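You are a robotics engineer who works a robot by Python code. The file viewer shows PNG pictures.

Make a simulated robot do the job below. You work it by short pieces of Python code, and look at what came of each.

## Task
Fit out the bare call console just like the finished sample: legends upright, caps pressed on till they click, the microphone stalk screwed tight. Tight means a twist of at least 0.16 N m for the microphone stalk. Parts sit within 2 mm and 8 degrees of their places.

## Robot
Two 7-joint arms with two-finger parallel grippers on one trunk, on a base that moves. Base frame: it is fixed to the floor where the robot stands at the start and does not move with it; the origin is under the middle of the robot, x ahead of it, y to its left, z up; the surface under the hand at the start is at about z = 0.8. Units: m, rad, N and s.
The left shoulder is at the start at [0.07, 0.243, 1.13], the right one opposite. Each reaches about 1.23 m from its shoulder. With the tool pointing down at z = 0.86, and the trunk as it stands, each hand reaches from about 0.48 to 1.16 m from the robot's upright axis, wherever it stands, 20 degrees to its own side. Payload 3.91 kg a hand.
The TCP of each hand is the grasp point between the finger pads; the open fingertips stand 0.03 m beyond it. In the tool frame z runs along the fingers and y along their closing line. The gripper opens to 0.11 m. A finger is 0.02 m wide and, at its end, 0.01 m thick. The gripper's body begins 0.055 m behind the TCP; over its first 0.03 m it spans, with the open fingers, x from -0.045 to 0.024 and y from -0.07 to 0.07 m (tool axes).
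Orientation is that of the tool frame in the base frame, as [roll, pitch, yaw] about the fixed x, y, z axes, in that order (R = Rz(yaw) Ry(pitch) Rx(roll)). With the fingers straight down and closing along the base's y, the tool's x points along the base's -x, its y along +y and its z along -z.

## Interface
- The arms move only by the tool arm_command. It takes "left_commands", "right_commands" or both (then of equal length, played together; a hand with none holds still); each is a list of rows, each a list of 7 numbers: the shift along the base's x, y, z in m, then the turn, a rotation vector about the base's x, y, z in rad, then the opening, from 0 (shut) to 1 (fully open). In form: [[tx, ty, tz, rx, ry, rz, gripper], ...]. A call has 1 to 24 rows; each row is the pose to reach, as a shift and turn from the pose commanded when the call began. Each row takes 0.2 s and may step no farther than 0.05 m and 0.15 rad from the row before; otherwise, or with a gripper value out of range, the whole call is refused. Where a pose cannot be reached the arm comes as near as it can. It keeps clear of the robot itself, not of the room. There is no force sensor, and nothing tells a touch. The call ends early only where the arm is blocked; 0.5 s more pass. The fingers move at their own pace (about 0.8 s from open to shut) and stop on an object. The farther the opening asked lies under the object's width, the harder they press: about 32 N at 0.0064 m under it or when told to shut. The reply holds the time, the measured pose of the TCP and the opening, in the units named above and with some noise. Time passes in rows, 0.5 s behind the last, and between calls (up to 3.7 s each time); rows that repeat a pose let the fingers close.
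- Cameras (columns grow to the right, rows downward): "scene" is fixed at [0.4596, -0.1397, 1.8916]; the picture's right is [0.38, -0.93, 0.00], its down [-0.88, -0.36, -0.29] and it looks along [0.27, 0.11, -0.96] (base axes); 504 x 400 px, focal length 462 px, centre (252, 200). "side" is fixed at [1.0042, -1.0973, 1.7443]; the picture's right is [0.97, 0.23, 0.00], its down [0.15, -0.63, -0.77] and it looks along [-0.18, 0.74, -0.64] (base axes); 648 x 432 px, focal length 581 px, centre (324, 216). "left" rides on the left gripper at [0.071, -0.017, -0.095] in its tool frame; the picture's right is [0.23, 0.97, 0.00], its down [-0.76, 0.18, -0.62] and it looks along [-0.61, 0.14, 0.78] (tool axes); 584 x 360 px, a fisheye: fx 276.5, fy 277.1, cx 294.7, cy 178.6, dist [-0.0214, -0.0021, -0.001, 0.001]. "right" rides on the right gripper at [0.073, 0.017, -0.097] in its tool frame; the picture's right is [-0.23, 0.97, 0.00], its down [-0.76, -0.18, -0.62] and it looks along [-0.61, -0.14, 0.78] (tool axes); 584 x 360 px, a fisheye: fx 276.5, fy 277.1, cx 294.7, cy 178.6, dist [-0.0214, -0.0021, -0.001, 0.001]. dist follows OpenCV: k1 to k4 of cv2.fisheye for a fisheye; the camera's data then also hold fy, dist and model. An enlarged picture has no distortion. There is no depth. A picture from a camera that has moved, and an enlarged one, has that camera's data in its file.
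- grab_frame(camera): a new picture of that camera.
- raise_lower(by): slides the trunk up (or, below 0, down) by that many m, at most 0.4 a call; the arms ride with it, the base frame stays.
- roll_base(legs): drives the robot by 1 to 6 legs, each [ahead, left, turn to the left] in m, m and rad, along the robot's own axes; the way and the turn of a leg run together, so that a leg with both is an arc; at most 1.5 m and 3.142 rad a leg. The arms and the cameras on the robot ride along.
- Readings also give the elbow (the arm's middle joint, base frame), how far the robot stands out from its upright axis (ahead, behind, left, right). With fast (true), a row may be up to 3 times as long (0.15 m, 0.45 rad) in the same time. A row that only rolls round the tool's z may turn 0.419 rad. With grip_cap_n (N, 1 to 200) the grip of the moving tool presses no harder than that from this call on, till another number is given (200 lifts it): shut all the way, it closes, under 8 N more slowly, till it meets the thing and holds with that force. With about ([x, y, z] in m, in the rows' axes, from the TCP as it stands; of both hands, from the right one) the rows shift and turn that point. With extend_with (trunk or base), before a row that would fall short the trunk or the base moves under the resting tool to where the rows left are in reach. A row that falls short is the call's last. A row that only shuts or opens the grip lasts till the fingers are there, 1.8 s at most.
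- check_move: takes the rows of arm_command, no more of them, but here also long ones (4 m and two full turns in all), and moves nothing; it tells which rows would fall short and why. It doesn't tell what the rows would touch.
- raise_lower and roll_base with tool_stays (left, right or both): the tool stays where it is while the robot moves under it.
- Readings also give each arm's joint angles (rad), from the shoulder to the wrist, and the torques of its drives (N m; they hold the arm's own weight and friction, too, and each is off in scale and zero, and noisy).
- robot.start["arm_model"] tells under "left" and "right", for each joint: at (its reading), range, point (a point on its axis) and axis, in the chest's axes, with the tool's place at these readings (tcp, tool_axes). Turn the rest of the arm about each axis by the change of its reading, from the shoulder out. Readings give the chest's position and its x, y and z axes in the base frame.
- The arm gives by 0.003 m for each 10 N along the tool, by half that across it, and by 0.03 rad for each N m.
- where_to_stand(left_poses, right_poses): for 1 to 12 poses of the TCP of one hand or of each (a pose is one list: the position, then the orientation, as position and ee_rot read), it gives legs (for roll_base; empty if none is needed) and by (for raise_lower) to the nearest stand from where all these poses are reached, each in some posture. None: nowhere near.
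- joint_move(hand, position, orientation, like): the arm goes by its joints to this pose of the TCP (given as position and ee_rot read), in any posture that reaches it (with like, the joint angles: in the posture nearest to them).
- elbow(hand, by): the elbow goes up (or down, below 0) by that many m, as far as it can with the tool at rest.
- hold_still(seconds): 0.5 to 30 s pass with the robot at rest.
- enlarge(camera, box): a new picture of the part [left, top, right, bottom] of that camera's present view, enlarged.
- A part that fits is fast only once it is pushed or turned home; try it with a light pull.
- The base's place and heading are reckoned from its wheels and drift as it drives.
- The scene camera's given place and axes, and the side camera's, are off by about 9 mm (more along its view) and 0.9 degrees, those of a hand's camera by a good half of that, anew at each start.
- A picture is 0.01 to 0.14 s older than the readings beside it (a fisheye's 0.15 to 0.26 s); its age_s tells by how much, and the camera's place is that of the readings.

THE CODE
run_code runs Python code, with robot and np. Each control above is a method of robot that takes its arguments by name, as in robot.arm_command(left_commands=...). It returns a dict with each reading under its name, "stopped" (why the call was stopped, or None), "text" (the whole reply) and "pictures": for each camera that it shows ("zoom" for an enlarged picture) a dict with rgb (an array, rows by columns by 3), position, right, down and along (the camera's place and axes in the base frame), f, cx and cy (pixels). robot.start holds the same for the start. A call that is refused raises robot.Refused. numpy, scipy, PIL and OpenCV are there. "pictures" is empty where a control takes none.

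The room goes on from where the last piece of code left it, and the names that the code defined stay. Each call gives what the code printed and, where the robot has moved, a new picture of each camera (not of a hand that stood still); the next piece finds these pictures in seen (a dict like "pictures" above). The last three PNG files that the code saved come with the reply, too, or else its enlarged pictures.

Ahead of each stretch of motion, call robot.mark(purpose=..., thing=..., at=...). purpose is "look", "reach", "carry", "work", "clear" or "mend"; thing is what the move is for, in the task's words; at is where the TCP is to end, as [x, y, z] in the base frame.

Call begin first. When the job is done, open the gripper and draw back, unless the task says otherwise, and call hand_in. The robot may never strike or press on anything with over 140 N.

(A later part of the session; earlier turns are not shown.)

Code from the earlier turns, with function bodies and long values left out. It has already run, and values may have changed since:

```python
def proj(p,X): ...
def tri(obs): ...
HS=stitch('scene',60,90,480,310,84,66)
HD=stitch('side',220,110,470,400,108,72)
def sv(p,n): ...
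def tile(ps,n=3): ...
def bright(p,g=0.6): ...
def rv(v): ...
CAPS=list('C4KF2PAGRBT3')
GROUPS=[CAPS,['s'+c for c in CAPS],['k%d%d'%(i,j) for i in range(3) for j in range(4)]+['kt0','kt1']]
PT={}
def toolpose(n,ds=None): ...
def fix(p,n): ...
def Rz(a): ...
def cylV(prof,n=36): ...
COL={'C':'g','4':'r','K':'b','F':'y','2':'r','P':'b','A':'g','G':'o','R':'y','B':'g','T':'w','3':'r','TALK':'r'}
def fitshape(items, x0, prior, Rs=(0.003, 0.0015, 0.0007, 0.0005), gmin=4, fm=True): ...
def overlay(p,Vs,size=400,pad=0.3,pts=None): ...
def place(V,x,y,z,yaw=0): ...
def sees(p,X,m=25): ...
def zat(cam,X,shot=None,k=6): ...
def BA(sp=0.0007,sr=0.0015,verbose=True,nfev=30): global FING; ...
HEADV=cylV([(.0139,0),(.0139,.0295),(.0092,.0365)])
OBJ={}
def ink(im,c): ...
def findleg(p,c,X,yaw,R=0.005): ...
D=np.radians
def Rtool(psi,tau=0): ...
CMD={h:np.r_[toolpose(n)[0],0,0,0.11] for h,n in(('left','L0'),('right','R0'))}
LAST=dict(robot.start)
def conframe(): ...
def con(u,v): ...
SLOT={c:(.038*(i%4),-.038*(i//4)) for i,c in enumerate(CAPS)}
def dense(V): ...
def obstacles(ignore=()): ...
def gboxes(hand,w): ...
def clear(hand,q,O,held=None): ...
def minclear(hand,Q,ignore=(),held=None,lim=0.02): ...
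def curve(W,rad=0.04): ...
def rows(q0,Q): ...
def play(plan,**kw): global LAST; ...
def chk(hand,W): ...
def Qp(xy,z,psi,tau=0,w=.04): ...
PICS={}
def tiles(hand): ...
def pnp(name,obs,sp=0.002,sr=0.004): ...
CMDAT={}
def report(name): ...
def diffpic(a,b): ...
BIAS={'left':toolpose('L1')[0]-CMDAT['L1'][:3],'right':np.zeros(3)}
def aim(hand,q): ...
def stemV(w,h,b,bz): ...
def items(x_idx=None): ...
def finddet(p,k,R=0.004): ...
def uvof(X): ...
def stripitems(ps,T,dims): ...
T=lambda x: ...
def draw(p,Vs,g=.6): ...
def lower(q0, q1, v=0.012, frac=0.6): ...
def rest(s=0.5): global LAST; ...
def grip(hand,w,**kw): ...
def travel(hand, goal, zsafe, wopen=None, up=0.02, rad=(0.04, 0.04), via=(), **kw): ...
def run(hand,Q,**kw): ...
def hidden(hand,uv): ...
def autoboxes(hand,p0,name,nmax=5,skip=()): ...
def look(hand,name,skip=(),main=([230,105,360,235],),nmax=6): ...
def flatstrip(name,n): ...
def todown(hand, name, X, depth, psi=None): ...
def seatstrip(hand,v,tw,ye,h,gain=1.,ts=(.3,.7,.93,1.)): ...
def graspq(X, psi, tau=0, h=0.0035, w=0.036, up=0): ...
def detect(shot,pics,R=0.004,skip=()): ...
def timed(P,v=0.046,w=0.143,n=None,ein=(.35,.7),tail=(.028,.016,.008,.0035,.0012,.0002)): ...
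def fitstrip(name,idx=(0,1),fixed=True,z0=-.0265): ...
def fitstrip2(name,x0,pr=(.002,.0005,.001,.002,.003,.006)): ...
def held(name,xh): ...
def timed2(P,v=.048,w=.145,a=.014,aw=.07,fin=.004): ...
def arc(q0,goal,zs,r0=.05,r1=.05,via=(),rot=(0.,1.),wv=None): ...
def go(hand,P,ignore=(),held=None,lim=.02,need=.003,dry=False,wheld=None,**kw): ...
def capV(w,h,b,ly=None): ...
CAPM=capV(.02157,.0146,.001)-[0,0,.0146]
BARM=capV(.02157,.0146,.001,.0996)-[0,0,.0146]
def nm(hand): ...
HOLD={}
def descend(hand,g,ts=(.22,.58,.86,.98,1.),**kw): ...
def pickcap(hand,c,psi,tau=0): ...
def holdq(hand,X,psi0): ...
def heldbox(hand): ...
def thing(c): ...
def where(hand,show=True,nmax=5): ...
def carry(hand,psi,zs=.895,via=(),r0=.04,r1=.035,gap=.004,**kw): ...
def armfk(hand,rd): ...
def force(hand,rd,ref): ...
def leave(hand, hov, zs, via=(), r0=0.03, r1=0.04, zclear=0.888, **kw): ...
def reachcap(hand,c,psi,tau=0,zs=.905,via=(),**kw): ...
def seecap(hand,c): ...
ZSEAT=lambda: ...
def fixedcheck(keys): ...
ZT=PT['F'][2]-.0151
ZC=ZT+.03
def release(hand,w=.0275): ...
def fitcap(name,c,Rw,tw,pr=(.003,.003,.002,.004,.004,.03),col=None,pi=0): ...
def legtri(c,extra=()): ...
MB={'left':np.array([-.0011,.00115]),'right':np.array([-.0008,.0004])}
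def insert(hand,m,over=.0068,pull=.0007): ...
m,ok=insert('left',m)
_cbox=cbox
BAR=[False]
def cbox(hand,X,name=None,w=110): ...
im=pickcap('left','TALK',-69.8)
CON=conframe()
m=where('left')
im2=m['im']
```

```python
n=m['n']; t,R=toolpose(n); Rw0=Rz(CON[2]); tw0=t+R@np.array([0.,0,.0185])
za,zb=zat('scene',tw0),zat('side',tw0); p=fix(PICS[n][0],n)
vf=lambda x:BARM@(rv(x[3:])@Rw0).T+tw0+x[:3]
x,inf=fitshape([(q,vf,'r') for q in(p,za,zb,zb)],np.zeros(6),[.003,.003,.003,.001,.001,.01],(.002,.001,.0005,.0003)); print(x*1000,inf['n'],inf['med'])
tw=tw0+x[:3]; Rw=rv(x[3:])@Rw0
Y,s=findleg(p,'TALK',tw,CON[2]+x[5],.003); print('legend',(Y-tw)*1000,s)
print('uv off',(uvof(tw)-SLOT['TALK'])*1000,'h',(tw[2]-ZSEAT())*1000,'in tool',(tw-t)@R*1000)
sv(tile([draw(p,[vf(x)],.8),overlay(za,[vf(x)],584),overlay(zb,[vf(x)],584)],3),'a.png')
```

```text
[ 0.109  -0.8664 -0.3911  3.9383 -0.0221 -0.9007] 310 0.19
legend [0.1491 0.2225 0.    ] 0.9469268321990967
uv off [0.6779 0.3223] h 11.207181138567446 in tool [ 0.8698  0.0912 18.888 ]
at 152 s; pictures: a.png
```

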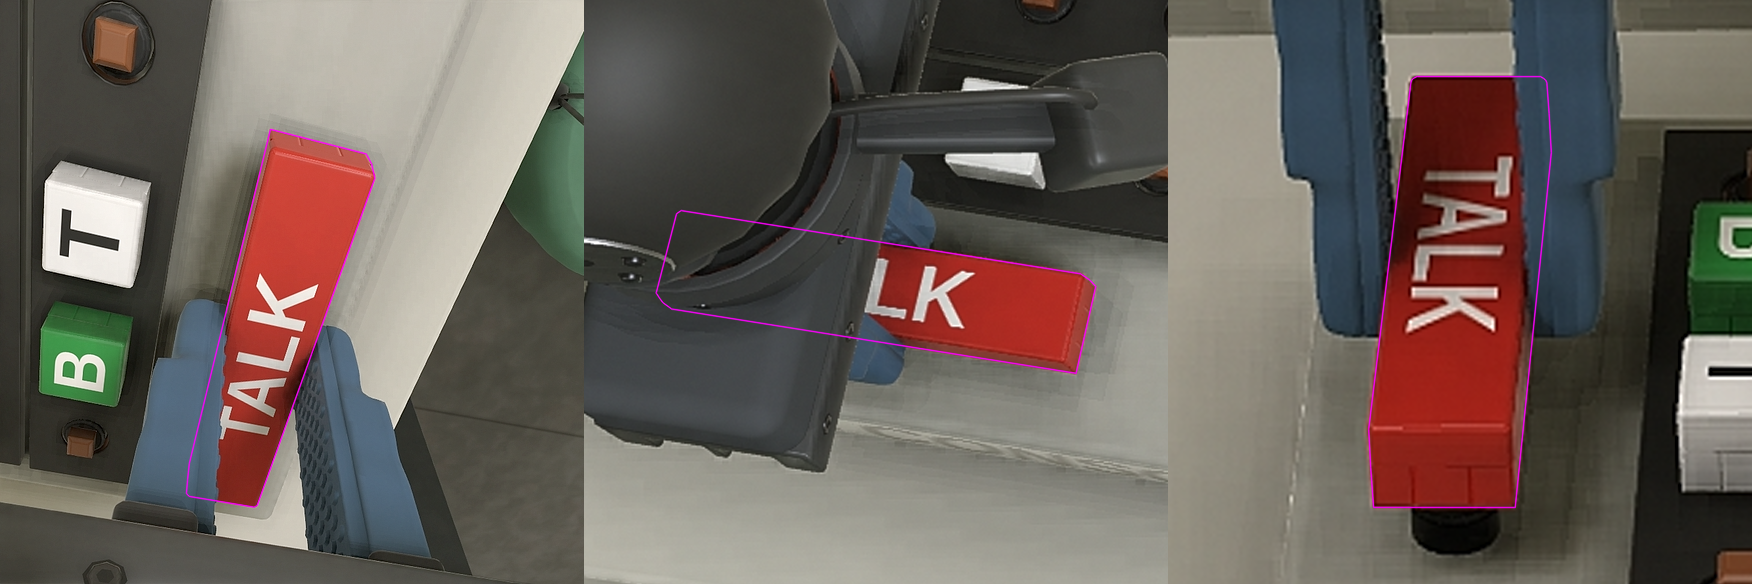

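```python
HOLD['left']['R']=R.T@Rw; HOLD['left']['t']=(tw-t)@R
_fit2=fitcap
def fitcap(name,c,Rw,tw,pr=(.003,.003,.002,.004,.004,.03),col=None,pi=0):
    if c!='TALK': return _fit2(name,c,Rw,tw,pr,col,pi)
    p=fix(PICS[name][pi],name); Y,s=findleg(p,c,tw,np.arctan2(Rw[1,0],Rw[0,0]),.003)
    return Rw,Y,{'n':0,'med':round(s,2)},draw(p,[BARM@Rw.T+tw],.8)
m=where('left')
m,ok=insert('left',m,over=.010); print(ok)
tw=m['tw']; za,zb=zat('scene',tw),zat('side',tw); p=fix(PICS[m['n']][0],m['n']); Rw0=Rz(CON[2]); tw0=np.r_[con(*SLOT['TALK']),PT['F@'][2]]
vf=lambda x:BARM@(rv(x[3:])@Rw0).T+tw0+x[:3]
x,inf=fitshape([(q,vf,'r') for q in(p,za,zb,zb)],np.zeros(6),[.003,.003,.003,.03,.001,.01],(.002,.001,.0005,.0003)); print(x*1000,inf['n'],inf['med'])
sv(tile([draw(p,[vf(x*0)],.8),overlay(za,[vf(x*0)],584),overlay(zb,[vf(x*0)],584)],3),'a.png')
```

```text
L141 marks k02 k11 k12 k13 k20 k23 F@ 4@ T@ C@ B@ | bad [] rms 0.25
L141 seen-cmd [-0.74  1.26  1.04] [ 3.2  2.8 -4.7] pic-cmd [-1.43  1.   -0.1 ] rd-cmd [-1.13  0.89  0.93]
TALK off uv [0.62 0.34] above seat 11.21 yaw -0.05 tilt [-0. -4.] slip(tool) [-0.18 -0.2   0.  ] 0.95
t 153.2 left n 5 cmd [0.571  0.2021 0.8694] 103.5 err [-1.5  1.4  2.6] [ 2.5  2.2 -1.6] w 0.0211
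L142 marks k02 k11 k12 k20 4@ T@ B@ | bad [] rms 0.38
L142 seen-cmd [-0.78  1.81  3.49] [ 2.3  2.5 -4.2] pic-cmd [-0.71  2.68  1.83] rd-cmd [-1.48  1.4   2.64]
TALK off uv [-0.53  0.32] above seat 2.75 yaw -0.03 tilt [-0.3 -3.1] slip(tool) [-0.17 -0.2   0.  ] 0.95
t 153.9 left n 3 cmd [0.571  0.2021 0.8591] 103.5 err [-2.   1.  12.3] [ 1.1 -0.3 -2.6] w 0.0211
L143 marks k02 k11 k12 k20 k23 4@ T@ B@ | bad [] rms 0.28
L143 seen-cmd [-1.14  1.31 10.97] [ 1.4 -1.3 -4.2] pic-cmd [-1.08  0.54 10.35] rd-cmd [-1.98  1.   12.34]
TALK off uv [-0.07 -0.03] above seat -0.07 yaw -0.03 tilt [-4.1 -2.2] slip(tool) [-0.19 -0.17  0.  ] 0.95
press [-1.9  1.4 29.8]
t 154.7 left n 3 cmd [0.571  0.2021 0.8703] 103.5 err [-1.9  1.1  1.1] [ 0.6  1.8 -2.6] w 0.0211
t 155.2 chest [0.0085, -0.0004, 1.1308] [0.0079, -0.0008, 1.0]
L144 marks k02 k11 k12 k20 k23 4@ T@ B@ | bad [] rms 0.26
L144 seen-cmd [-1.11  1.3  -0.13] [ 1.1  1.1 -3.8] pic-cmd [-1.51  2.02  0.78] rd-cmd [-1.88  1.1   1.07]
TALK off uv [-0.06 -0.09] above seat 0.1 yaw -0.01 tilt [-1.7 -1.8] slip(tool) [-0.16 -0.17  0.  ] 0.95
pull [-4.6 -0.6 -4.1] rise under pull 0.17
True
[-0.1322 -0.0164 -0.2832  2.6088 -0.0539 -0.0485] 307 0.26
at 155 s; pictures: scene, left, side, a.png
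```

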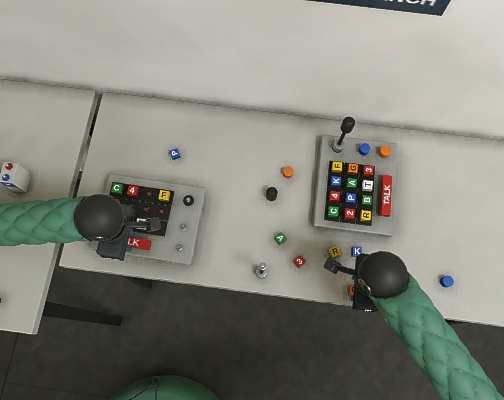

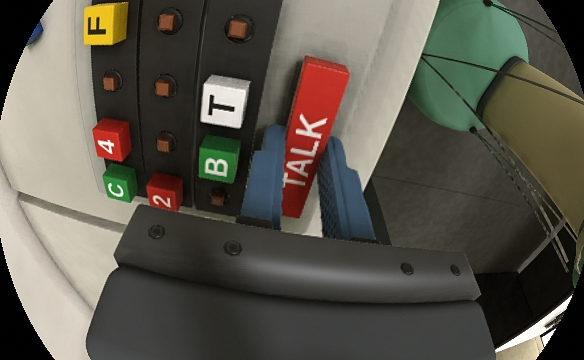

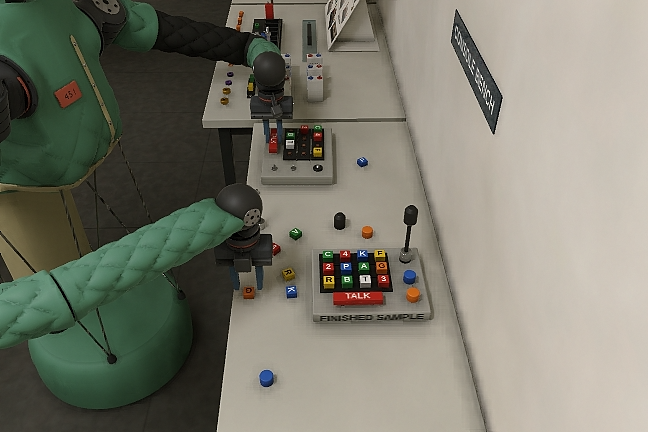

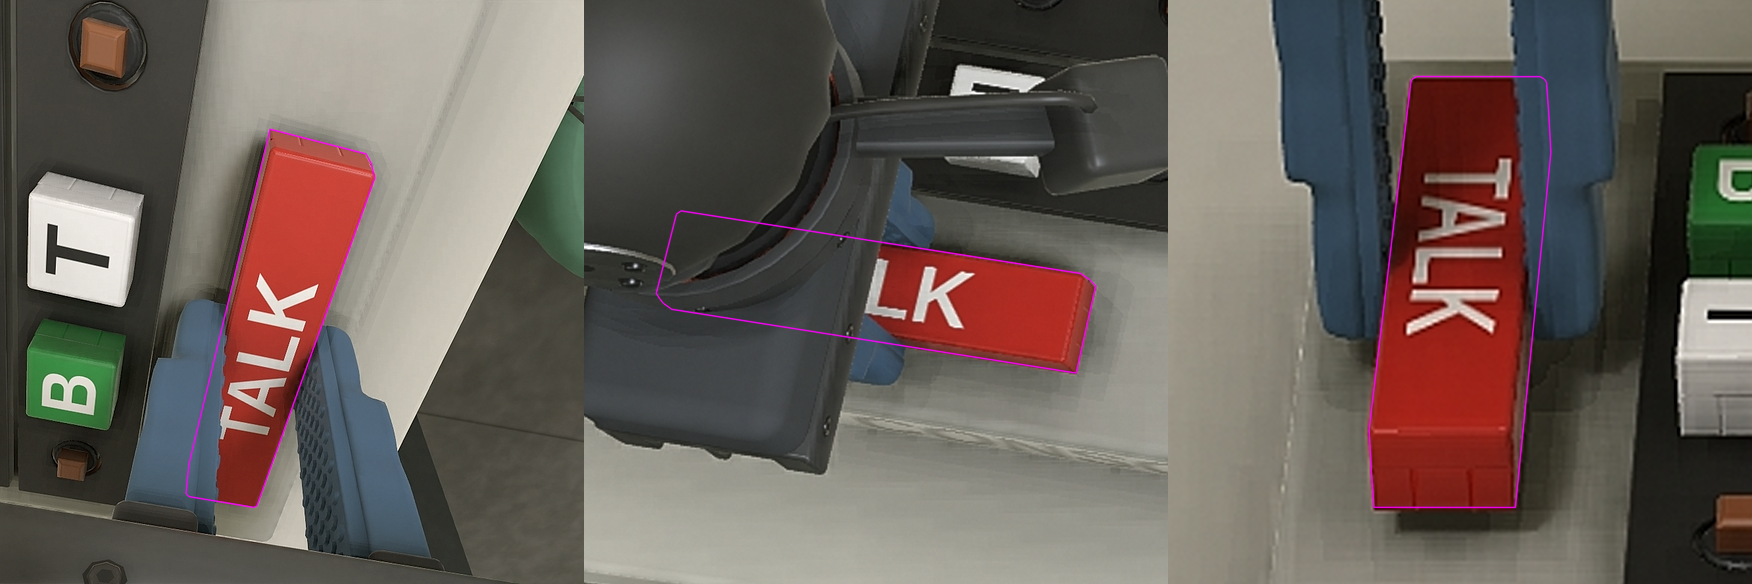

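```python
BAR[0]=False
release('left')
reachcap('left','P',43.1)
im=pickcap('left','P',43.1)
carry('left',-76.8,zs=.905); rest(.5); m=where('left'); im2=m['im']; sv(tile([im,im2],2),'a.png')
```

```text
t 156.2 left n 1 cmd [0.571  0.2021 0.8703] 103.5 err [-0.9  2.4  1.4] [ 0.6  1.8 -2.6] w 0.0281
rows 14 {} {'B': (11.3, 'tip', 0), 'T': (11.2, 'tip', 0), 'TALK': (2.9, 'tip', 0), 'st2': (7.5, 'tip', 0), 'console': (11.8, 'tip', 0), 'posts': (17.3, 'tip', 0), 'P': (11.7, 'tip', 52)}
t 159.5 left n 14 cmd [0.8218 0.207  0.853 ] 43.1 err [ 0.7  0.6 -0.1] [5.4 0.9 0.4] w 0.0361
L145 marks k02 k11 k12 k13 F@ 2@ 4@ C@ | bad [] rms 0.3
L145 seen-cmd [-0.62  0.86 -0.59] [4.6 0.6 2.1] pic-cmd [-1.04  0.08 -2.1 ] rd-cmd [ 0.75  0.57 -0.12]
P seen [-0.1 -0.1  0. ] 0.99
t 160.9 left n 5 cmd [0.8218 0.207  0.832 ] 43.1 err [-0.8  1.3 -0.3] [5.4 1.  2.4] w 0.0361
t 161.7 left n 1 cmd [0.8218 0.207  0.832 ] 43.1 err [ 0.5 -0.   0.1] [6.9 2.3 2.4] w 0.0211
L146 marks k02 F@ 4@ C@ | bad [] rms 0.21
L146 seen-cmd [-0.2   1.8  -0.39] [5.9 0.6 2.6] pic-cmd [-0.01  2.04 -0.74] rd-cmd [ 0.55 -0.03  0.08]
cap moved [-0.2789  0.0598  0.2076] rot [ 0.    0.   -0.02] 110 0.08 legend-outline [ 0.5096 -0.4592  0.    ] 0.99
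in tool [ 0.9419  0.5598 16.752 ]
rows 20 {} {'4': (7.0, 'tip', 45), 'B': (5.9, 'tip', 45), '2': (16.2, 'held', 44), 'posts': (4.3, 'held', 49), 'T': (17.2, 'tip', 45), 'st3': (10.8, 'held', 49), 'C': (19.5, 'tip', 45), 'st1': (12.7, 'tip', 49), 'st2': (12.7, 'tip', 49), 'console': (16.7, 'held', 49)}
t 166.1 left n 20 cmd [0.6482 0.2376 0.8767] -76.6 err [-1.5  1.4  2.1] [ 1.9  5.2 -0.2] w 0.0211
t 166.6 chest [0.0102, -0.0012, 1.1293] [0.0084, -0.0005, 1.0]
L147 marks k12 k20 2@ 4@ T@ C@ B@ TALK@ | bad [] rms 0.54
L147 seen-cmd [-2.09  1.06  1.32] [ 0.3  4.7 -0.4] pic-cmd [-2.5   1.61  0.96] rd-cmd [-1.47  1.47  1.82]
P off uv [ 0.18 -1.4 ] above seat 10.04 yaw -0.02 tilt [10.  -2.8] slip(tool) [ 0.01  0.06 -0.01] 0.15
at 167 s; pictures: scene, left, side, a.png
```

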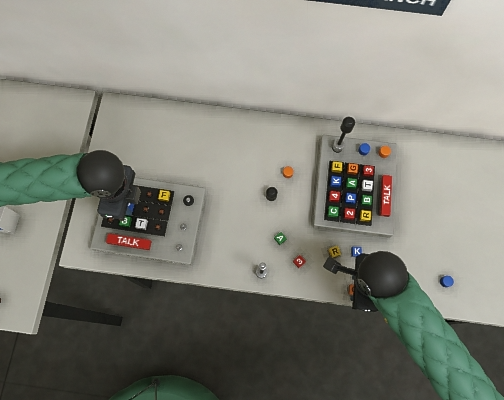

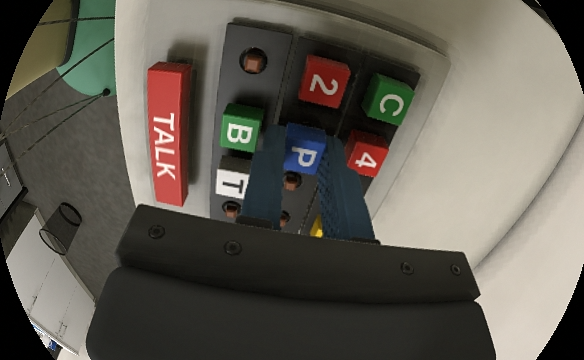

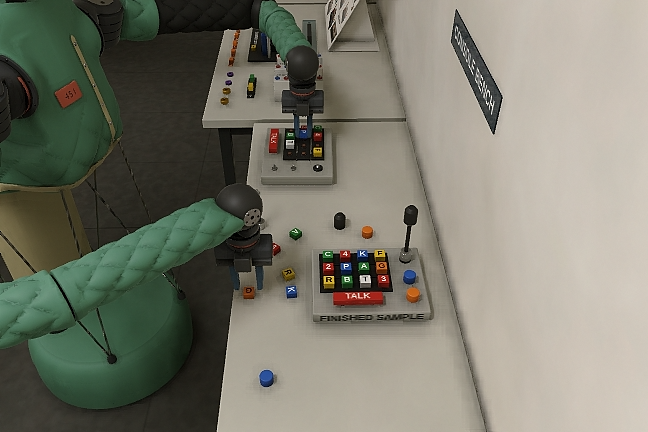

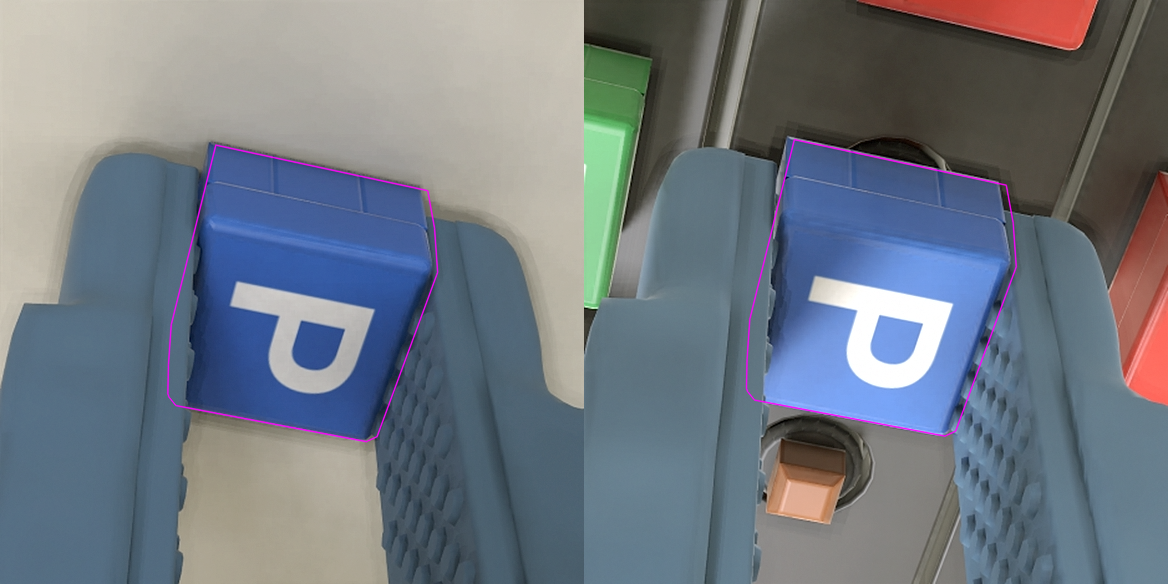

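```python
_fit3=fitcap
def fitcap(name,c,Rw,tw,pr=(.003,.003,.002,.004,.004,.03),col=None,pi=0):
    R2,t2,inf,im=_fit3(name,c,Rw,tw,pr,col,pi)
    if COL[c]=='b':
        p=fix(PICS[name][pi],name); Y,s=findleg(p,c,t2,np.arctan2(R2[1,0],R2[0,0]),.003)
        if s>.85: t2=Y; im=draw(p,[CAPM@R2.T+t2],.8)
    return R2,t2,inf,im
HOLD['left']['t'][1]=-.00012
m=where('left'); m,ok=insert('left',m); print(ok); sv(m['im'],'a.png')
```

```text
L148 marks k12 k20 2@ 4@ T@ C@ B@ TALK@ | bad [] rms 0.54
L148 seen-cmd [-2.09  1.05  1.32] [ 0.3  4.7 -0.4] pic-cmd [-2.5   1.61  0.96] rd-cmd [-1.47  1.47  1.82]
P off uv [ 0.19 -2.08] above seat 10.04 yaw -0.02 tilt [10.  -2.8] slip(tool) [-0.04  0.04 -0.03] 0.12
t 167.8 left n 5 cmd [0.6496 0.2382 0.8669] -76.6 err [-2.   1.8  2.8] [-1.5  6.4  0.8] w 0.0211
L149 marks 2@ 4@ T@ C@ B@ | bad [] rms 0.33
L149 seen-cmd [-1.17  1.26  2.55] [-1.6  4.9 -0.1] pic-cmd [-1.27  2.95  3.38] rd-cmd [-1.96  1.78  2.76]
P off uv [-0.01  0.33] above seat 1.53 yaw -0.01 tilt [10.2 -0.9] slip(tool) [-0.02  0.02 -0.07] 0.14
t 168.7 left n 3 cmd [0.6496 0.2382 0.8598] -76.6 err [-2.2  1.3  9.3] [1.9 0.9 1.8] w 0.0211
L150 marks k12 k20 4@ T@ C@ B@ | bad [] rms 0.36
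L150 seen-cmd [-1.7   1.2   8.31] [0.3 0.8 0.8] pic-cmd [-2.88  0.27  8.24] rd-cmd [-2.16  1.28  9.26]
P off uv [-0.1  -0.06] above seat 0.19 yaw 0.04 tilt [ 6.1 -2.8] slip(tool) [-0.07  0.04  0.02] 0.07
press [-3.9  0.1 18.4]
t 169.4 left n 3 cmd [0.6496 0.2382 0.8685] -76.6 err [-2.1  1.3  0.6] [3.6 6.6 2.8] w 0.0211
t 169.9 chest [0.0093, -0.0011, 1.13] [0.008, -0.0007, 1.0]
L151 marks k12 k20 4@ T@ C@ B@ | bad [] rms 0.41
L151 seen-cmd [-1.56  1.17 -0.36] [ 3.7  6.5 -0.5] pic-cmd [-1.69  2.   -1.01] rd-cmd [-2.06  1.28  0.65]
P off uv [-0.19 -0.08] above seat 0.14 yaw -0.02 tilt [11.8 -6.2] slip(tool) [-0.05  0.   -0.  ] 0.08
pull [-6.4 -2.8 -4.3] rise under pull -0.06
True
at 170 s; pictures: scene, left, side, a.png
```

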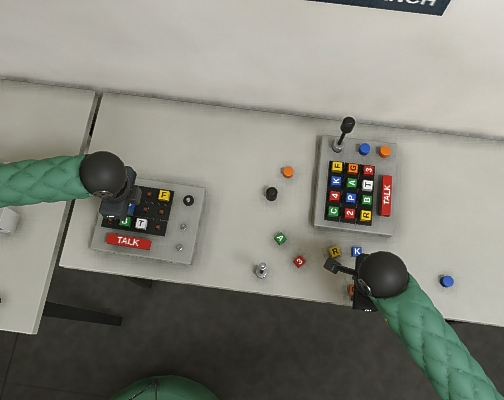

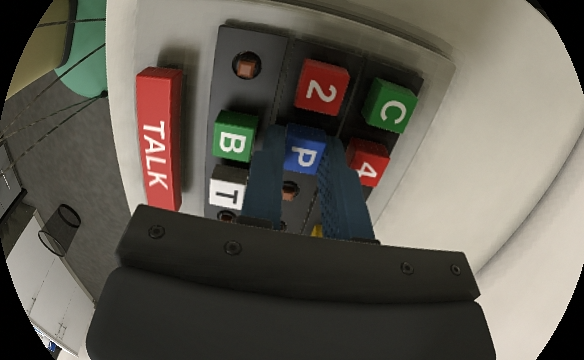

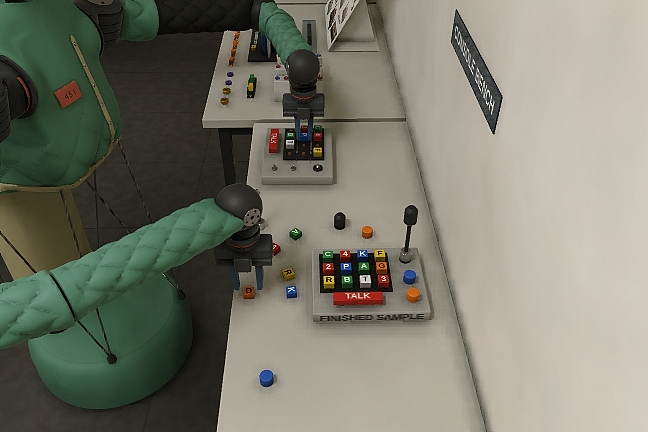

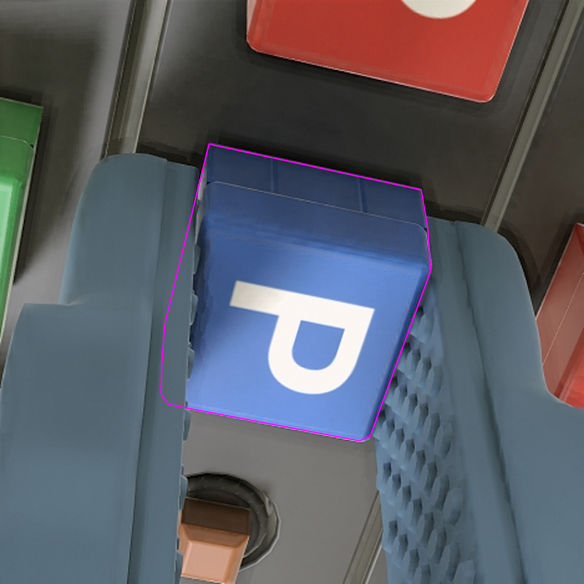

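```python
release('left')
o=OBJ['ko']['pose']; hov=aim('left',graspq([o[0],o[1],ZT],-76.6,0,.005,w=.042,up=.023))
robot.mark(purpose='reach',thing='orange knob',at=(hov[:3]-[0,0,.023]).tolist())
leave('left',hov,.905,lim=.03)
n=nm('left'); X=np.r_[o[:2],ZT+.01]; look('left',n,main=[cbox('left',X,w=100)],nmax=4); p=fix(PICS[n][0],n)
def knobV(r,h,b=.0015): return cylV([(r,-h),(r,-b),(r-b*.3,-b*.3),(r-b,0)],48)
hs,hd=fix(HS,'scene'),fix(HD,'side')
x,inf=fitshape([(q,lambda x:place(knobV(x[3],x[4]),*x[:3]),'o') for q in(p,hs,hd)],[o[0],o[1],ZT+.0185,.0128,.0185],[.004]*5,(.002,.001,.0005,.0003)); print(x,x[2]-ZT,inf['n'],inf['med']); KO=x
ims=[draw(p,[place(knobV(x[3],x[4]),*x[:3])],.8),bright(p,.8)]
d=PT['sF']+PT['sG']+PT['s3']-PT['sC']-PT['s2']-PT['sR']; SYAW=np.arctan2(d[1],d[0])+np.pi/2
u=np.array([np.cos(SYAW),np.sin(SYAW),0]); r_=np.array([np.sin(SYAW),-np.cos(SYAW),0]); s0=np.mean([PT['s'+c]-SLOT[c][0]*r_-SLOT[c][1]*u for c in CAPS],0)
for k,col in(('kb','b'),('ko','o')):
    X=s0+SLOT[k][0]*r_+SLOT[k][1]*u
    y,inf=fitshape([(q,lambda y:place(knobV(x[3],x[4]),*y),col) for q in(hs,hd)],X,[.004]*3,(.002,.001,.0005),fm=False); print(k,(y-s0)@r_*1000,(y-s0)@u*1000,'top',y[2],y[2]-PT['sF'][2]); ZK=y[2]
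y,inf=fitshape([(q,lambda y:place(HEADV,*y),'k') for q in(hs,hd)],[.982,-.1665,.942],[.004]*3,(.003,.002,.001,.0005),fm=False); print('head',(y-s0)@r_*1000,(y-s0)@u*1000,y[2],y[2]-ZT)
sv(tile(ims,2),'a.png')
ims=[]
for k,key in(('sho','ko'),('shb','kb'),('stud','stalk')):
    X=np.r_[con(*SLOT[key]),ZC]; cand=[]
    for nn in PICS:
        for q in PICS[nn]:
            if nn=='L2': continue
            q=fix(q,nn)
            if sees(q,X,70) and sees(q,X+[0,0,.013],50): cand.append((q['f']/np.linalg.norm(X-q['position']),nn,q))
    cand.sort(key=lambda t:-t[0]); print(k,[(c[1],int(c[0])) for c in cand[:6]])
    for _,nn,q in cand[:4]:
        Vs=[place(cylV([(.013,0),(.013,.006)] if k=='stud' else [(.008,0),(.008,.003)],48),*X),place(cylV([(.004,.006),(.004,.013),(.003,.014)] if k=='stud' else [(.003,.003),(.003,.012),(.002,.013)],48),*X)]
        ims.append(overlay(q,Vs,400))
sv(tile(ims,4),'b.png')
```

```text
t 170.9 left n 1 cmd [0.6496 0.2382 0.8685] -76.6 err [-1.2  3.3  2.3] [ 1.3 -1.3 -0.2] w 0.027
rows 15 {} {'C': (18.1, 'tip', 0), '4': (2.5, 'tip', 0), '2': (17.9, 'tip', 0), 'P': (2.0, 'tip', 0), 'B': (4.4, 'tip', 0), 'T': (16.9, 'tip', 0), 'st1': (4.4, 'tip', 0), 'st2': (4.4, 'tip', 0), 'st3': (4.1, 'tip', 0), 'console': (9.9, 'tip', 0), 'posts': (6.9, 'tip', 0), 'F': (24.6, 'tip', 24), 'ko': (13.3, 'tip', 52), 'head': (26.7, 'tip', 52)}
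t 174.4 left n 15 cmd [ 0.8834 -0.0763  0.8565] -76.6 err [-0.6  1.5  1. ] [ 3.3 -0.9 -2.7] w 0.0421
L152 marks A G R 3 | bad [] rms 0.08
L152 seen-cmd [-0.79  1.39  0.37] [ 3.1 -0.5 -1.9] pic-cmd [-0.09  0.44 -0.85] rd-cmd [-0.63  1.52  0.98]
[ 0.8829 -0.0741  0.8182  0.0129  0.0184] 0.018509574695807163 312 0.26
kb 170.97575360632518 -63.97204349155998 top 0.8515045572700427 -8.503031577933307e-05
ko 170.969995275429 -114.01105377336135 top 0.8515267139970449 -6.287358877710147e-05
head 170.94945722183755 1.0215210622634578 0.9420906139331283 0.1423700656140804
sho [('L3', 3514), ('L1', 1613)]
shb [('L1', 1747)]
stud [('R3', 5261), ('L145', 2037)]
at 174 s; pictures: scene, left, side, a.png, b.png
```

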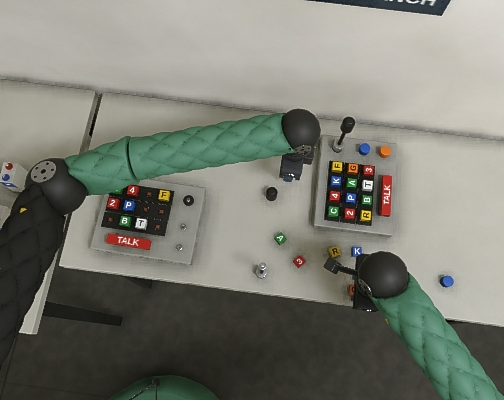

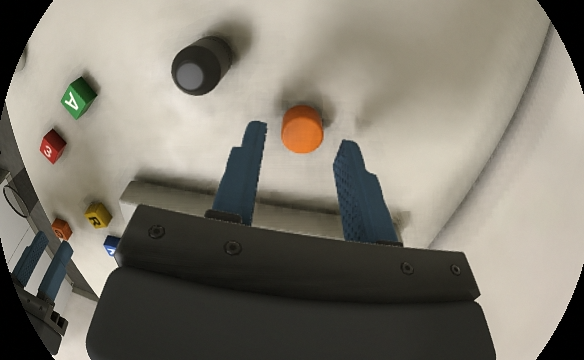

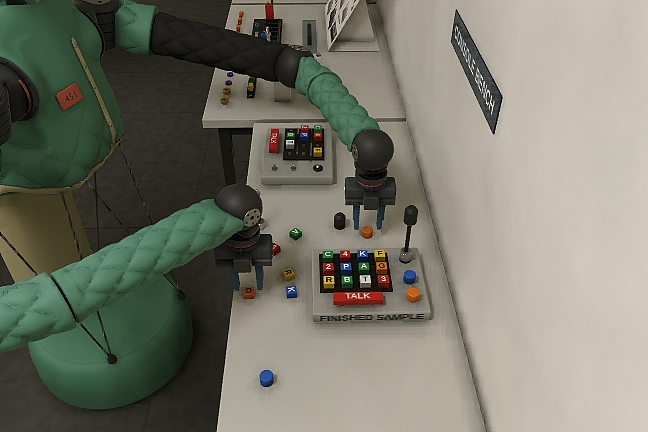

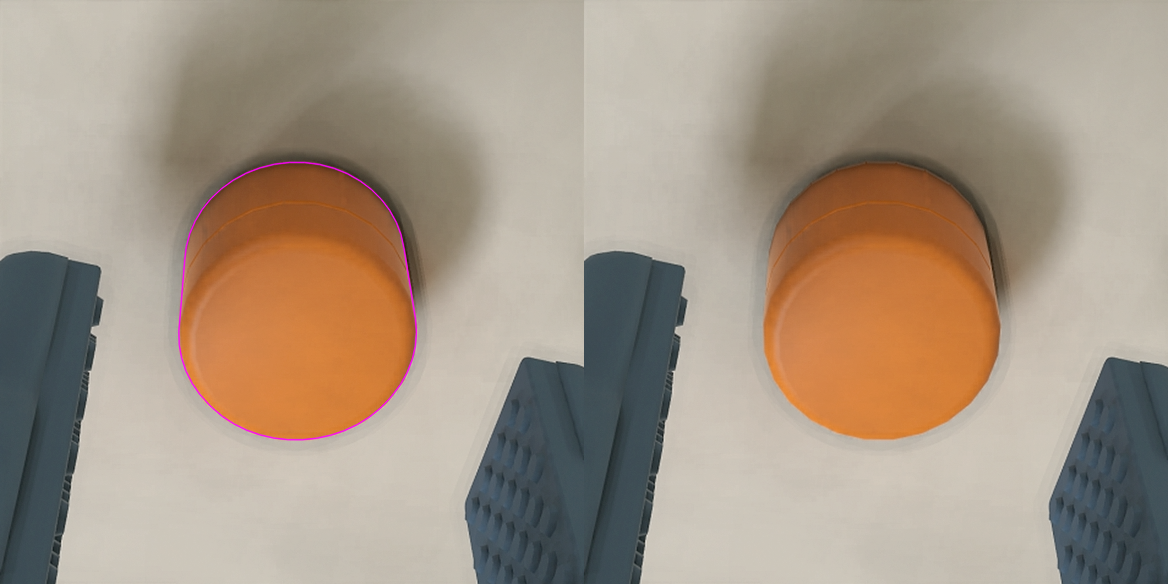

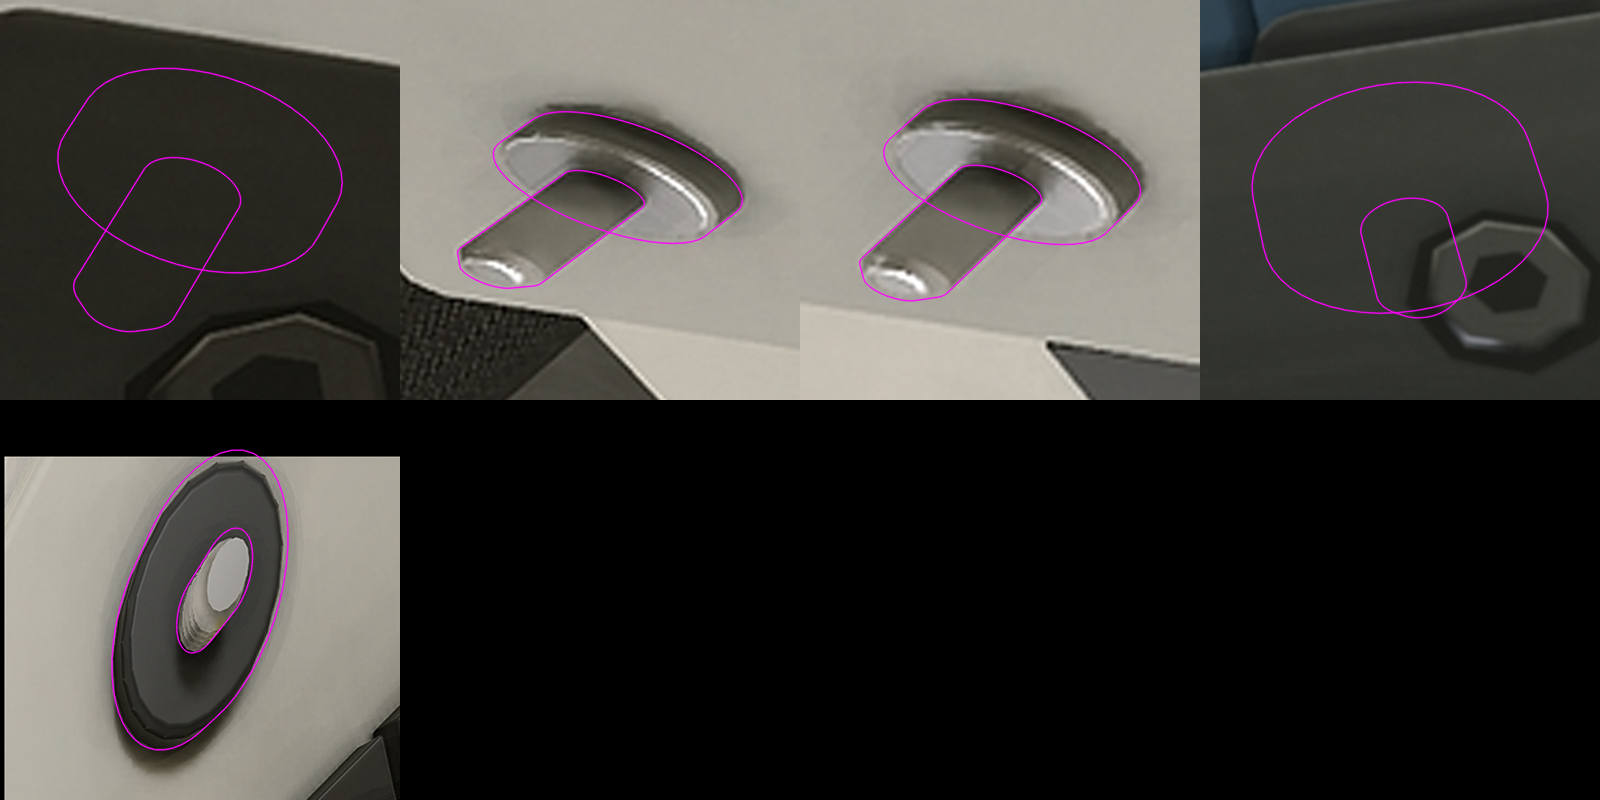

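```python
KNM=knobV(.0129,.0184); KC={'ko':'o','kb':'b'}
def fitknob(name,c,tw,pr=(.003,.003,.002),extra=()):
    p=fix(PICS[name][0],name); vf=lambda x:KNM+tw+x
    x,inf=fitshape([(q,vf,KC[c]) for q in(p,)+tuple(extra)],np.zeros(3),pr,(.0025,.001,.0005,.0003)); return tw+x,inf,draw(p,[vf(x)],.8)
def pickknob(hand,c,X):
    g=aim(hand,graspq([X[0],X[1],ZT],np.degrees(CMD[hand][3]),0,.005,CMD[hand][5]))
    descend(hand,g); w=grip(hand,.017); assert .022<w<.028,w
    n=nm(hand); look(hand,n,main=[cbox(hand,X-[0,0,.007],w=100)],nmax=4)
    tw,inf,im=fitknob(n,c,X); t,R=toolpose(n); print('knob moved',(tw-X)*1000,inf['n'],inf['med'],'in tool',(tw-t)@R*1000)
    HOLD[hand]={'c':c,'R':R.T,'t':(tw-t)@R,'pick':n}; return im
def carryknob(hand,psi,zs=.905,via=(),**kw):
    H=HOLD[hand]; c=H['c']; q=CMD[hand].copy(); q[3]=D(psi); q[:3]=np.r_[con(*SLOT[c]),ZC+.013+.004+.0184]-Rtool(q[3],q[4])@H['t']; hov=aim(hand,q)
    robot.mark(purpose='carry',thing=thing(c),at=(hov[:3]-[0,0,.0137]).tolist())
    go(hand,arc(CMD[hand],hov,zs,.04,.035,via),ignore=(c,),held=(-.013,.013,-.013,.013,H['t'][2],H['t'][2]+.0184),wheld=.0255,need=.001,**kw)
_where=where
def where(hand,show=True,nmax=5):
    H=HOLD[hand]; c=H['c']
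    if c not in KC: return _where(hand,show,nmax)
    q=CMD[hand]; X=q[:3]+BIAS[hand]+Rtool(q[3],q[4])@H['t']; n=nm(hand)
    look(hand,n,main=[cbox(hand,X-[0,0,.007],w=100)],nmax=nmax); t,R=toolpose(n); Rw=R@H['R']; tw=t+R@H['t']
    t2,inf,im=fitknob(n,c,tw,(.001,.001,.0007)); bot=tw-Rw[:,2]*.0184
    print(c,'off uv',np.round((uvof(bot)-SLOT[c])*1000,2),'above seat',round((tw[2]-ZK)*1000,2),'tilt',np.round(Rw[:2,2]*1000,1),'slip(tool)',np.round((t2-tw)@R*1000,2),inf['med'])
    return {'n':n,'e':con(*SLOT[c])-bot[:2],'h':tw[2]-ZK,'h2':t2[2]-ZK,'ye':0,'im':im,'tw':tw,'t2':t2,'slip':(t2-tw)@R}
im=pickknob('left','ko',KO[:3].copy())
carryknob('left',-76.6); rest(.5); m=where('left')
zb=zat('side',m['tw']); t3,inf,_=fitknob(m['n'],'ko',m['tw'],extra=(zb,zb)); print('with side',(t3-m['tw'])*1000)
sv(tile([im,m['im'],overlay(zb,[KNM+t3],584,1.5)],3),'a.png')
```

```text
t 175.6 left n 5 cmd [ 0.8839 -0.0757  0.8335] -76.6 err [-1.4  0.6  1.4] [ 3.1  0.1 -2.7] w 0.0421
t 176.1 left n 1 cmd [ 0.8839 -0.0757  0.8335] -76.6 err [0.1 1.1 0.2] [ 3.1  0.1 -2.7] w 0.0246
L153 marks K A G R 3 | bad [] rms 0.28
L153 seen-cmd [-0.36  1.6   0.92] [ 3.3  0.4 -2.1] pic-cmd [0.02 1.56 0.44] rd-cmd [0.09 1.07 0.18]
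knob moved [0.4059 0.3036 0.2779] 181 0.28 in tool [ 0.2961 -0.1654 15.9315]
rows 14 {} {'posts': (4.9, 'held', 49), 'console': (17.0, 'held', 49)}
t 179.4 left n 14 cmd [0.6052 0.0916 0.8799] -76.6 err [-2.2 -0.8  0.8] [ 0.4  2.8 -1.7] w 0.0244
t 179.9 chest [0.0102, -0.0019, 1.1324] [0.0088, -0.0014, 1.0]
L154 marks k02 k12 k13 k23 F@ | bad [] rms 0.34
L154 seen-cmd [-1.87 -0.13  0.98] [ 0.8  1.8 -0.1] pic-cmd [-1.56 -0.72  0.78] rd-cmd [-2.1  -0.75  0.85]
ko off uv [ 1.5 -1.3] above seat 13.38 tilt [1.4 2.5] slip(tool) [ 0.2  -0.08 -0.35] 0.19
with side [-0.0642  0.0828  0.1828]
at 180 s; pictures: scene, left, side, a.png
```

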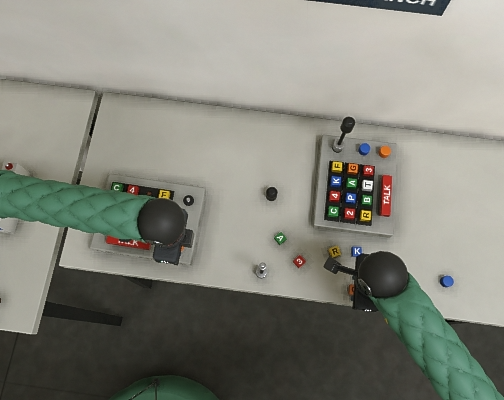

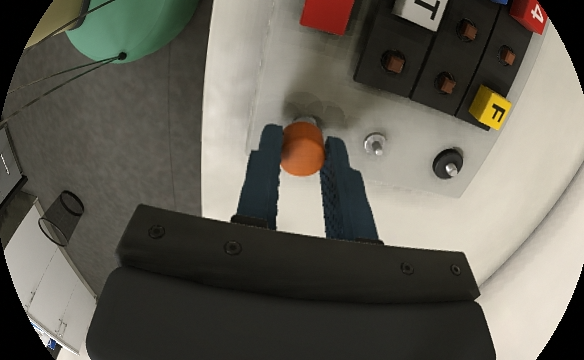

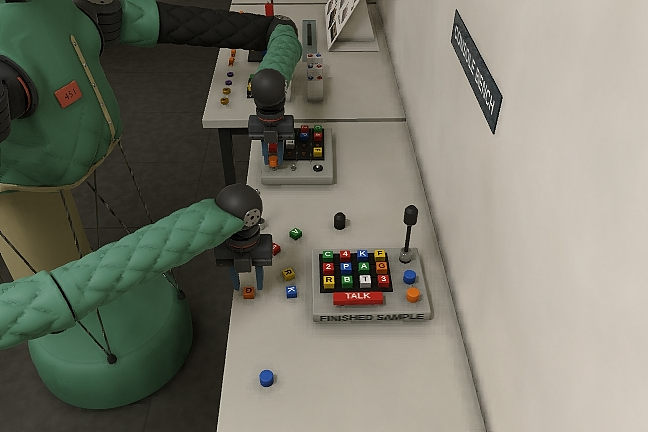

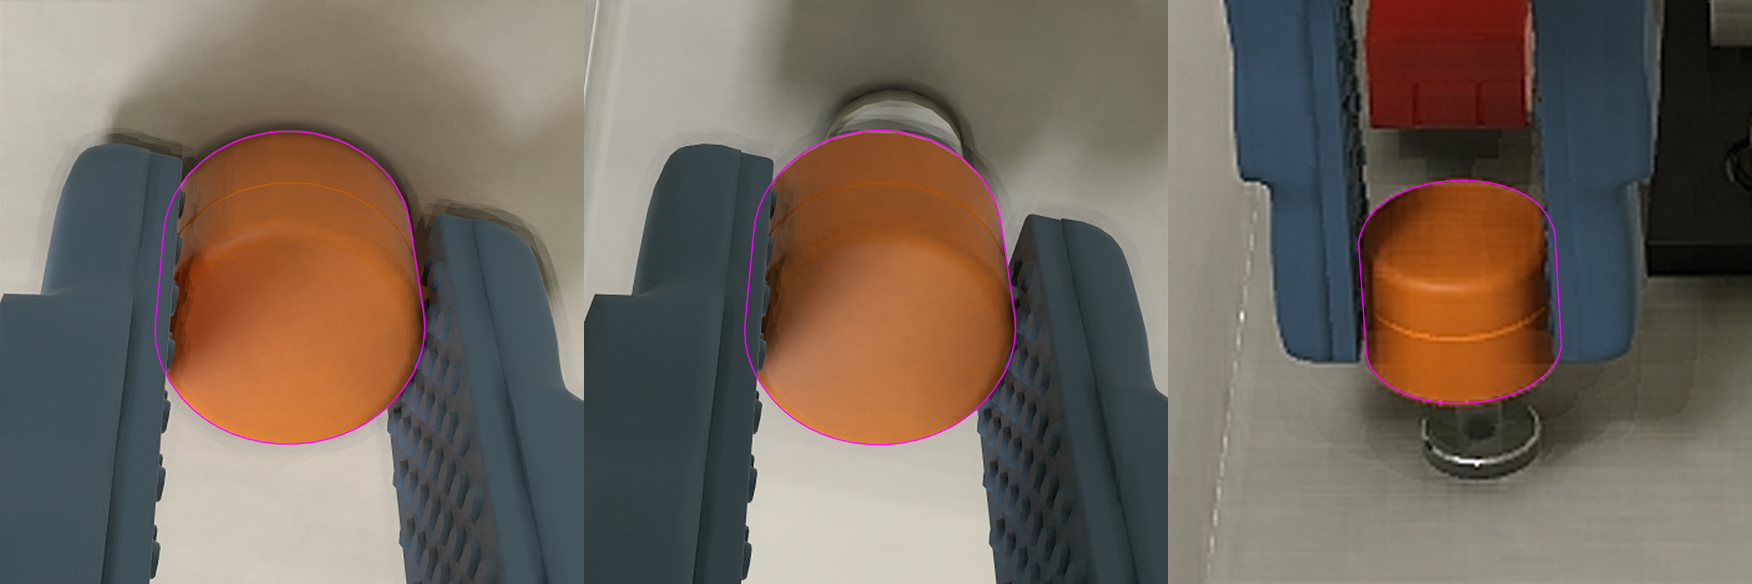

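```python
def insert(hand,m,over=.0068,pull=.0007,eng=.0055,always=False):
    c=HOLD[hand]['c']; assert np.linalg.norm(m['slip'])<.0016 and np.linalg.norm(m['e'])<.004
    def target(m,k):
        dev=(toolpose(m['n'])[0]-CMDAT[m['n']][:3])[:2]-MB[hand]
        seat=CMD[hand].copy(); seat[:2]+=m['e']+k*dev; seat[2]-=m['h']
        if abs(m['ye'])>D(.6): seat[3]-=m['ye']
        return seat,np.linalg.norm(dev)
    seat,dev=target(m,.6)
    robot.mark(purpose='work',thing=thing(c),at=seat[:3].tolist())
    if dev>.0014 or always:
        descend(hand,seat+[0,0,eng+.001,0,0,0],ts=(.4,.85,1.)); rest(.5); m=where(hand); seat,dev=target(m,.25)
    ref=dict(LAST)
    descend(hand,seat+[0,0,eng-.0052,0,0,0],ts=(.1,.3,.6,.85,1.)); m1=where(hand,nmax=3)
    if m1['h']>eng-.0017: return m1,False
    descend(hand,seat-[0,0,over,0,0,0],ts=(.45,.85,1.) if eng<.006 else(.3,.6,.88,1.)); f1=force(hand,LAST,ref); m2=where(hand,nmax=3); print('press',f1)
    if m2['h']>.001: return m2,False
    t,R=toolpose(m2['n']); up=seat.copy(); up[2]=t[2]-min(BIAS[hand][2],(toolpose(m['n'])[0]-CMDAT[m['n']][:3])[2]+.0005)+pull+.0008
    descend(hand,up,ts=(.45,.85,1.)); rest(.5); f2=force(hand,LAST,ref); m3=where(hand,nmax=3); print('pull',f2,'rise under pull',round((m3['h']-m2['h'])*1000,2))
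    return m3,(m3['h']-m2['h'])<.0004
m,ok=insert('left',m,eng=.0097,over=.0075); print(ok)
zb=zat('side',m['tw']); t3,inf,_=fitknob(m['n'],'ko',m['tw'],extra=(zb,zb)); print('with side: above seat',(t3[2]-ZK)*1000)
sv(tile([m['im'],overlay(zb,[KNM+t3],584,1.5)],2),'a.png')
```

```text
t 180.8 left n 3 cmd [0.6057 0.0925 0.8772] -76.6 err [-2.6 -0.   1.5] [ 0.4  2.8 -1.7] w 0.0244
t 181.3 chest [0.0102, -0.0019, 1.1324] [0.0088, -0.0014, 1.0]
L155 marks k02 k12 k13 k23 F@ | bad [] rms 0.22
L155 seen-cmd [-1.91  0.86  0.49] [ 0.   0.7 -0.6] pic-cmd [-1.44  1.31 -0.35] rd-cmd [-2.76 -0.25  1.22]
ko off uv [-0.29 -0.41] above seat 10.21 tilt [0.3 3.2] slip(tool) [ 0.18 -0.06 -0.34] 0.19
t 182.8 left n 5 cmd [0.6059 0.0923 0.8715] -76.6 err [-3.1  1.7  0.9] [ 0.4  2.8 -1.7] w 0.0244
L156 marks k02 k12 k13 k23 F@ | bad [] rms 0.21
L156 seen-cmd [-1.18  1.07  1.  ] [ 0.1  2.4 -0.6] pic-cmd [-1.91  1.29 -0.46] rd-cmd [-3.13  1.72  0.94]
ko off uv [-0.03  0.49] above seat 5.01 tilt [2.  3.1] slip(tool) [ 0.24 -0.1  -0.42] 0.18
t 183.7 left n 4 cmd [0.6059 0.0923 0.8595] -76.6 err [-1.2  0.7  8.3] [ 0.4  2.8 -1.7] w 0.0244
L157 marks k02 k12 k13 k23 F@ | bad [] rms 0.26
L157 seen-cmd [-1.59  1.05  7.77] [ 0.4  3.  -1. ] pic-cmd [-0.54  1.78  8.33] rd-cmd [-1.23  0.72  8.34]
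ko off uv [-0.12  0.07] above seat -0.23 tilt [2.5 2.8] slip(tool) [ 0.27 -0.12 -0.45] 0.18
press [-7.6  3.1 19.4]
t 184.5 left n 3 cmd [0.6059 0.0923 0.8677] -76.6 err [-1.2  0.7 -0. ] [ 2.1  4.2 -1.7] w 0.0244
t 185.0 chest [0.011, -0.0012, 1.1312] [0.0083, -0.0013, 1.0]
L158 marks k02 k12 k13 k23 F@ | bad [] rms 0.28
L158 seen-cmd [-1.55  0.99 -0.53] [ 2.8  6.  -1.6] pic-cmd [-1.47  1.38 -0.49] rd-cmd [-1.03  0.62 -0.04]
ko off uv [-0.16  0.02] above seat -0.25 tilt [5.6 0.5] slip(tool) [ 0.3  -0.15 -0.5 ] 0.18
pull [-6.8  1.7 -1. ] rise under pull -0.02
True
with side: above seat -0.09863233053175602
at 185 s; pictures: scene, left, side, a.png
```

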